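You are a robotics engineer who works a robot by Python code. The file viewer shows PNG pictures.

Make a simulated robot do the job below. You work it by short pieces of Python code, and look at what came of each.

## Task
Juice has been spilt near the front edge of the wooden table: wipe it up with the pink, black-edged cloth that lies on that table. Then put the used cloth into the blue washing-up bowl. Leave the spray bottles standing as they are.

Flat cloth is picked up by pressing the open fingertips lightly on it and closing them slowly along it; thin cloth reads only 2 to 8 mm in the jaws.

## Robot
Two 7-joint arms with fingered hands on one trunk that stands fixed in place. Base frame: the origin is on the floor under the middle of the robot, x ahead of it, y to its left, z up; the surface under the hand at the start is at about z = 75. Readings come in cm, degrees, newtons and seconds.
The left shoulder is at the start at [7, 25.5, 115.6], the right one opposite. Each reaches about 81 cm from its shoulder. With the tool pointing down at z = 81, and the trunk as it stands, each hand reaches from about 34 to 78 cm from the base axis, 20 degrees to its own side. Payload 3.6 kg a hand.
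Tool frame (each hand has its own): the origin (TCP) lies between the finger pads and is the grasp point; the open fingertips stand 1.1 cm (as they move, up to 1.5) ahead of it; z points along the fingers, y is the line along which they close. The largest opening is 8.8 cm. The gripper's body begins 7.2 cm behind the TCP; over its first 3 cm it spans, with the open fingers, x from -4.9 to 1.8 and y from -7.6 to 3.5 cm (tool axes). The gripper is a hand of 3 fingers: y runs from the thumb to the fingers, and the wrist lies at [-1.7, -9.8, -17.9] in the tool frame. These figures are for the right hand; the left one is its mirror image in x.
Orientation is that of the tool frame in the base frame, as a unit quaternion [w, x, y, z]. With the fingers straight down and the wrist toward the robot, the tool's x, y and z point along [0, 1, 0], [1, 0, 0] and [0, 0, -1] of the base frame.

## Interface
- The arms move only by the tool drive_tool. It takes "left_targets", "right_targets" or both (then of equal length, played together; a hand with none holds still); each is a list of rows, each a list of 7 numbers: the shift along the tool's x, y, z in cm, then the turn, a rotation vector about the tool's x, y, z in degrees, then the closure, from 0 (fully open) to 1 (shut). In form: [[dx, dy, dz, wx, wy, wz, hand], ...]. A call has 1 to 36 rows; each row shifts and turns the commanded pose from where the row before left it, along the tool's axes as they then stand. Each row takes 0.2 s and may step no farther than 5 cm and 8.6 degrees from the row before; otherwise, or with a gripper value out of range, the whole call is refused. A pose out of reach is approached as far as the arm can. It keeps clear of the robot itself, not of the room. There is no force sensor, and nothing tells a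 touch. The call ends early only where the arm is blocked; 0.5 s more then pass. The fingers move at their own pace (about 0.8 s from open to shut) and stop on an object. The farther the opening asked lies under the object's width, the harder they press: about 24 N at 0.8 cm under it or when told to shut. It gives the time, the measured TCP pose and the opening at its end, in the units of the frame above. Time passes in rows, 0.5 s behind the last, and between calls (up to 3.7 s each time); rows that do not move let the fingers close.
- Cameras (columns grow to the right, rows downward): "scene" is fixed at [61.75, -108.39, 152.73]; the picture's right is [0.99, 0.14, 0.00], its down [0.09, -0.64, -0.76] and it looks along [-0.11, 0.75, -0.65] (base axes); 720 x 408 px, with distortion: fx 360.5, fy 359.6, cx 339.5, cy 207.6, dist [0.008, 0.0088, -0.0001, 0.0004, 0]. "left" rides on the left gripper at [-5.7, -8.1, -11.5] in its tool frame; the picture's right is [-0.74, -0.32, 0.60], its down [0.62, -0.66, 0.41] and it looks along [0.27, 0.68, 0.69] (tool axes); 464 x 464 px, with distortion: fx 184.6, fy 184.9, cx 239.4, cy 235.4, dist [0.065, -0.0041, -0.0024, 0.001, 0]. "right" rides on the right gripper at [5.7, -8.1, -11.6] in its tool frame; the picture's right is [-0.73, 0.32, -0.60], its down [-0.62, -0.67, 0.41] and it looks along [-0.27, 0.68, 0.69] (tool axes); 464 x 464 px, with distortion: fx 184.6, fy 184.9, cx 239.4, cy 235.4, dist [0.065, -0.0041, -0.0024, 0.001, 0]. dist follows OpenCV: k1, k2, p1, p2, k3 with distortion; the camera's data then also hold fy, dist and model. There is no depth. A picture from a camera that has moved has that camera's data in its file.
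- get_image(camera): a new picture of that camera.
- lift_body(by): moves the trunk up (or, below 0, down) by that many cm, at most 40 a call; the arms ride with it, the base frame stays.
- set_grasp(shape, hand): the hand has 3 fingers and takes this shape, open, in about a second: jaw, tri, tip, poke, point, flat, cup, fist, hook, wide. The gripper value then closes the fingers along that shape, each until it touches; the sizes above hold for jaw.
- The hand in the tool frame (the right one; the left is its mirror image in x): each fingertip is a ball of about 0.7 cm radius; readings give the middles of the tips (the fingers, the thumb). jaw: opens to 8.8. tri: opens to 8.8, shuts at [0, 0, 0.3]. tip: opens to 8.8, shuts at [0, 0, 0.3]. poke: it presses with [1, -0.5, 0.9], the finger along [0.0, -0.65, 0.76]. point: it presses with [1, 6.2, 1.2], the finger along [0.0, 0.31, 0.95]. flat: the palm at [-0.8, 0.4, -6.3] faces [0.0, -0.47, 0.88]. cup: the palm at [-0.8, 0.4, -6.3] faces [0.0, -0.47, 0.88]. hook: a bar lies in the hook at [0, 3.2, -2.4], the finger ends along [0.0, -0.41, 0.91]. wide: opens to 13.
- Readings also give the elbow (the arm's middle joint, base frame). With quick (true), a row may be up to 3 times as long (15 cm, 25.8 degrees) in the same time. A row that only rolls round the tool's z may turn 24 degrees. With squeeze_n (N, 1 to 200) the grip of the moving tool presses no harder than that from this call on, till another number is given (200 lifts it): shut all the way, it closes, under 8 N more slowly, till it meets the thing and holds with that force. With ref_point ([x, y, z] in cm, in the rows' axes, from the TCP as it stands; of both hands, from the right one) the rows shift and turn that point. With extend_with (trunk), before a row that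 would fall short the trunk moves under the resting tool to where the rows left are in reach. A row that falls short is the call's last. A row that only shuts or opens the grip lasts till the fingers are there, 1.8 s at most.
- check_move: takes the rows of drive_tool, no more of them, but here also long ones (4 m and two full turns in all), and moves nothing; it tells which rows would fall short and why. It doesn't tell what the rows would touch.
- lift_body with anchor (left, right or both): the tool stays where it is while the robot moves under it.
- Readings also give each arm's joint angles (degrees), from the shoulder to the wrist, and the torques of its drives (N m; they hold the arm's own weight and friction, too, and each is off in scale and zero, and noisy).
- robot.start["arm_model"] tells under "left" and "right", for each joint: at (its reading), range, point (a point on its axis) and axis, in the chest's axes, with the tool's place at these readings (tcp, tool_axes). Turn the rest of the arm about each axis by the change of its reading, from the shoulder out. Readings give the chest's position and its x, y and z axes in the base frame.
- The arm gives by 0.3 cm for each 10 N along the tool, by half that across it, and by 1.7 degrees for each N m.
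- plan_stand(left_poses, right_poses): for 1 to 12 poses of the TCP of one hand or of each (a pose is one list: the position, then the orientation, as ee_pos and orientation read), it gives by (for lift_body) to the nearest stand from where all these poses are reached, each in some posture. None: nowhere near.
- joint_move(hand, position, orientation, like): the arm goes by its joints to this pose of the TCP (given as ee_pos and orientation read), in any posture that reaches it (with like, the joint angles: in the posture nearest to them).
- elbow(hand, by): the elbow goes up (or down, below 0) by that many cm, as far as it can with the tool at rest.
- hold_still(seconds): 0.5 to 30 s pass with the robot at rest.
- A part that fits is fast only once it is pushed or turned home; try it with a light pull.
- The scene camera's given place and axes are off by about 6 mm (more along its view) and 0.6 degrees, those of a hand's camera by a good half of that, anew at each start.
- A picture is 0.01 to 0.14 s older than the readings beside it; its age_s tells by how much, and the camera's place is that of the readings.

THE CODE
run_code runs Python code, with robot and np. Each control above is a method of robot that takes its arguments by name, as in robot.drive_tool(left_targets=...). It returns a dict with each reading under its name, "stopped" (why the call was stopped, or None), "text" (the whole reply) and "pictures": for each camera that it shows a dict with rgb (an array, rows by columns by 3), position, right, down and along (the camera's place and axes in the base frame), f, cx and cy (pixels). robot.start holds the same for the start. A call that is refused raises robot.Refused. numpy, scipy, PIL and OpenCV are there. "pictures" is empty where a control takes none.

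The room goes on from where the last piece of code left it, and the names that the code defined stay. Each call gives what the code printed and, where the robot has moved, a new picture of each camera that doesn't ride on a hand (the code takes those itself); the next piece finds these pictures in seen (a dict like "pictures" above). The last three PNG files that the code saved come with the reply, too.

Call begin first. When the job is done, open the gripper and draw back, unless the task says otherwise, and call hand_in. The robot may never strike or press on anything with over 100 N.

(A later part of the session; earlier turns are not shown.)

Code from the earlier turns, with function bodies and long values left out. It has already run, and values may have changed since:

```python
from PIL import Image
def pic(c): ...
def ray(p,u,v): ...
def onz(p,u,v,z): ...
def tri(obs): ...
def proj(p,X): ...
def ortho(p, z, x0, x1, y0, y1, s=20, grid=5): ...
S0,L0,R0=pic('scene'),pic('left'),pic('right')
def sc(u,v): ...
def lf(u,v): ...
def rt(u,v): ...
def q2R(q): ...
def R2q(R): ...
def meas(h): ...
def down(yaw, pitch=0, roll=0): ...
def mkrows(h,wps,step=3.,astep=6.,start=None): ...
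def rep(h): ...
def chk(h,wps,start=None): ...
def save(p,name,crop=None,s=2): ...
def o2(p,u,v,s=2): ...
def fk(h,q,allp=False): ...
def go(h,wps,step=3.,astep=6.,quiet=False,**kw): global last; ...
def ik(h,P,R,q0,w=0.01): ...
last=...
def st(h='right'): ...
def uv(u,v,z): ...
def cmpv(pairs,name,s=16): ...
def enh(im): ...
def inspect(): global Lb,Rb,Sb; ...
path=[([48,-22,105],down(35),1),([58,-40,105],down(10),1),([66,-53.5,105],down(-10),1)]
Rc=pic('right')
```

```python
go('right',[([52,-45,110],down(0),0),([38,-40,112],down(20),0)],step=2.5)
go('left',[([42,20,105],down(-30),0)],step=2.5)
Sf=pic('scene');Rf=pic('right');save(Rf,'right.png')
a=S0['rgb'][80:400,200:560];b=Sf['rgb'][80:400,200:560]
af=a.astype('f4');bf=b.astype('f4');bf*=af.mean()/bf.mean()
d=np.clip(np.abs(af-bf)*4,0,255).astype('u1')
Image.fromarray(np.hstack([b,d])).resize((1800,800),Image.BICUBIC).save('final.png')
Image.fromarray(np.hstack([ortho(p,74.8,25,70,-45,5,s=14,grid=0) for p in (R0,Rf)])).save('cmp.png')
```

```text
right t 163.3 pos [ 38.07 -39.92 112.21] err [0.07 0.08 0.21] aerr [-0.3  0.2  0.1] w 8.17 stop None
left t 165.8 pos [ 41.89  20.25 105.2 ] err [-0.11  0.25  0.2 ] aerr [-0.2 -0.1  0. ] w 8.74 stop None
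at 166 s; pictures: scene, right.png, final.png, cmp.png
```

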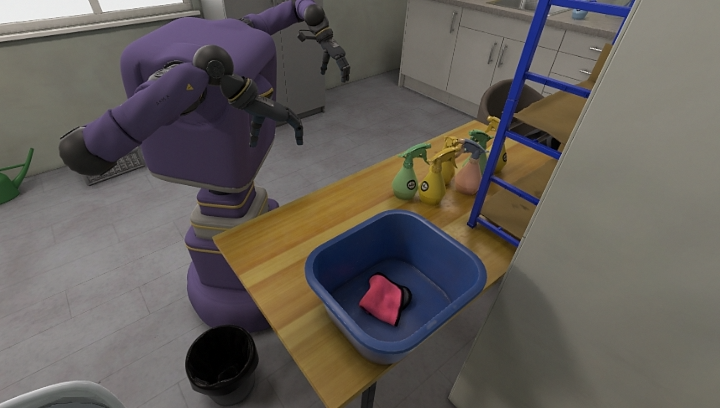

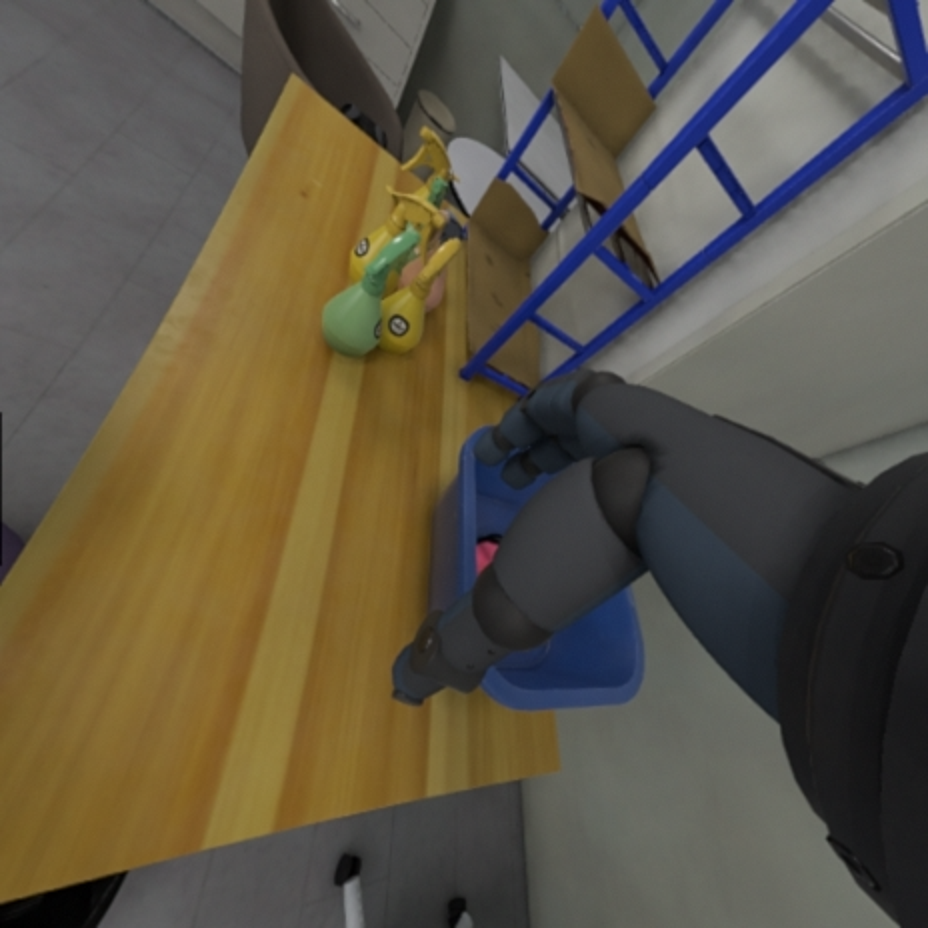

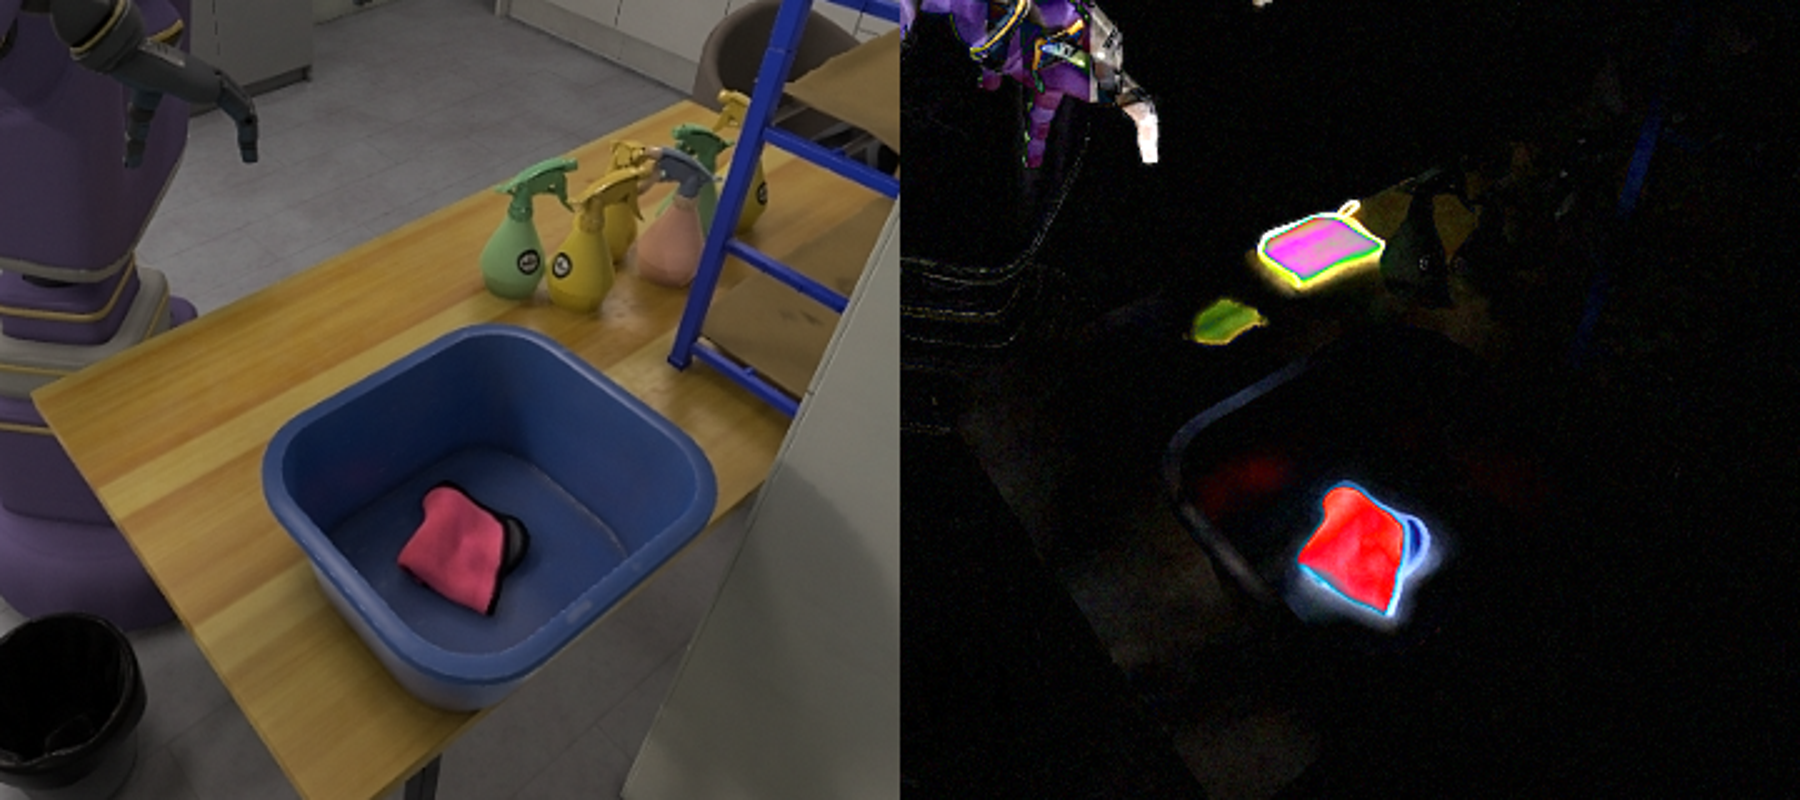

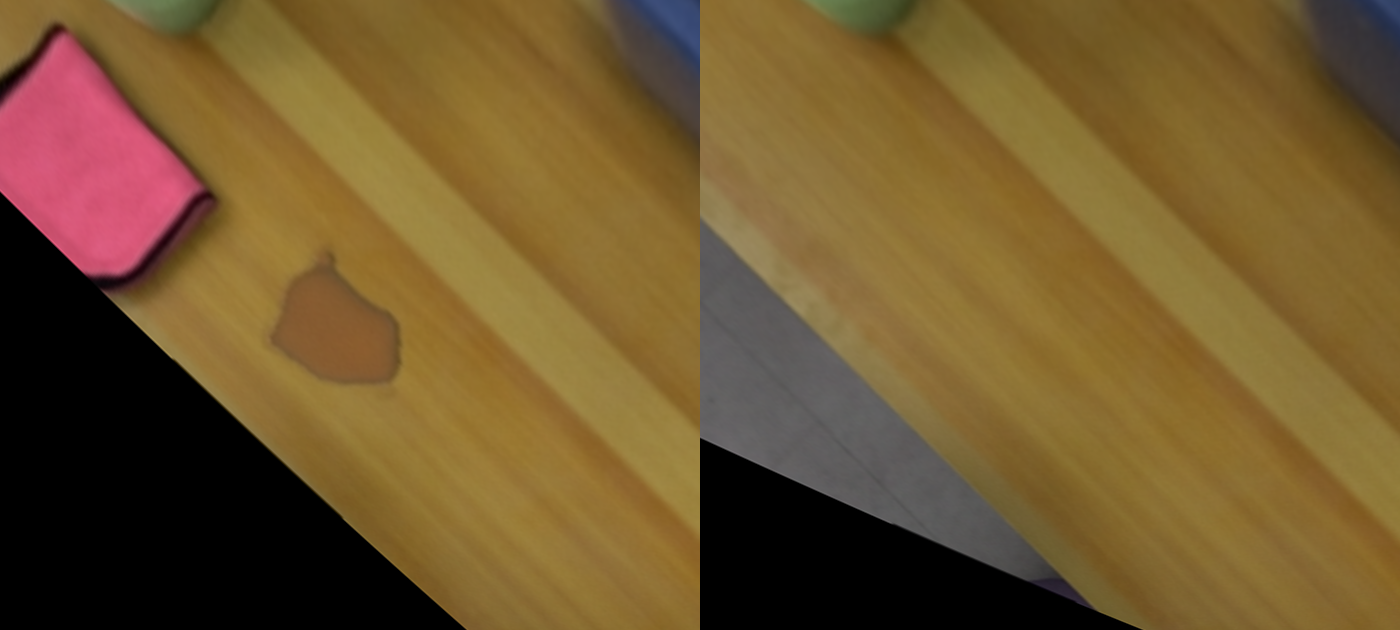

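Request:
hand_in()

```text
Handed in.
```

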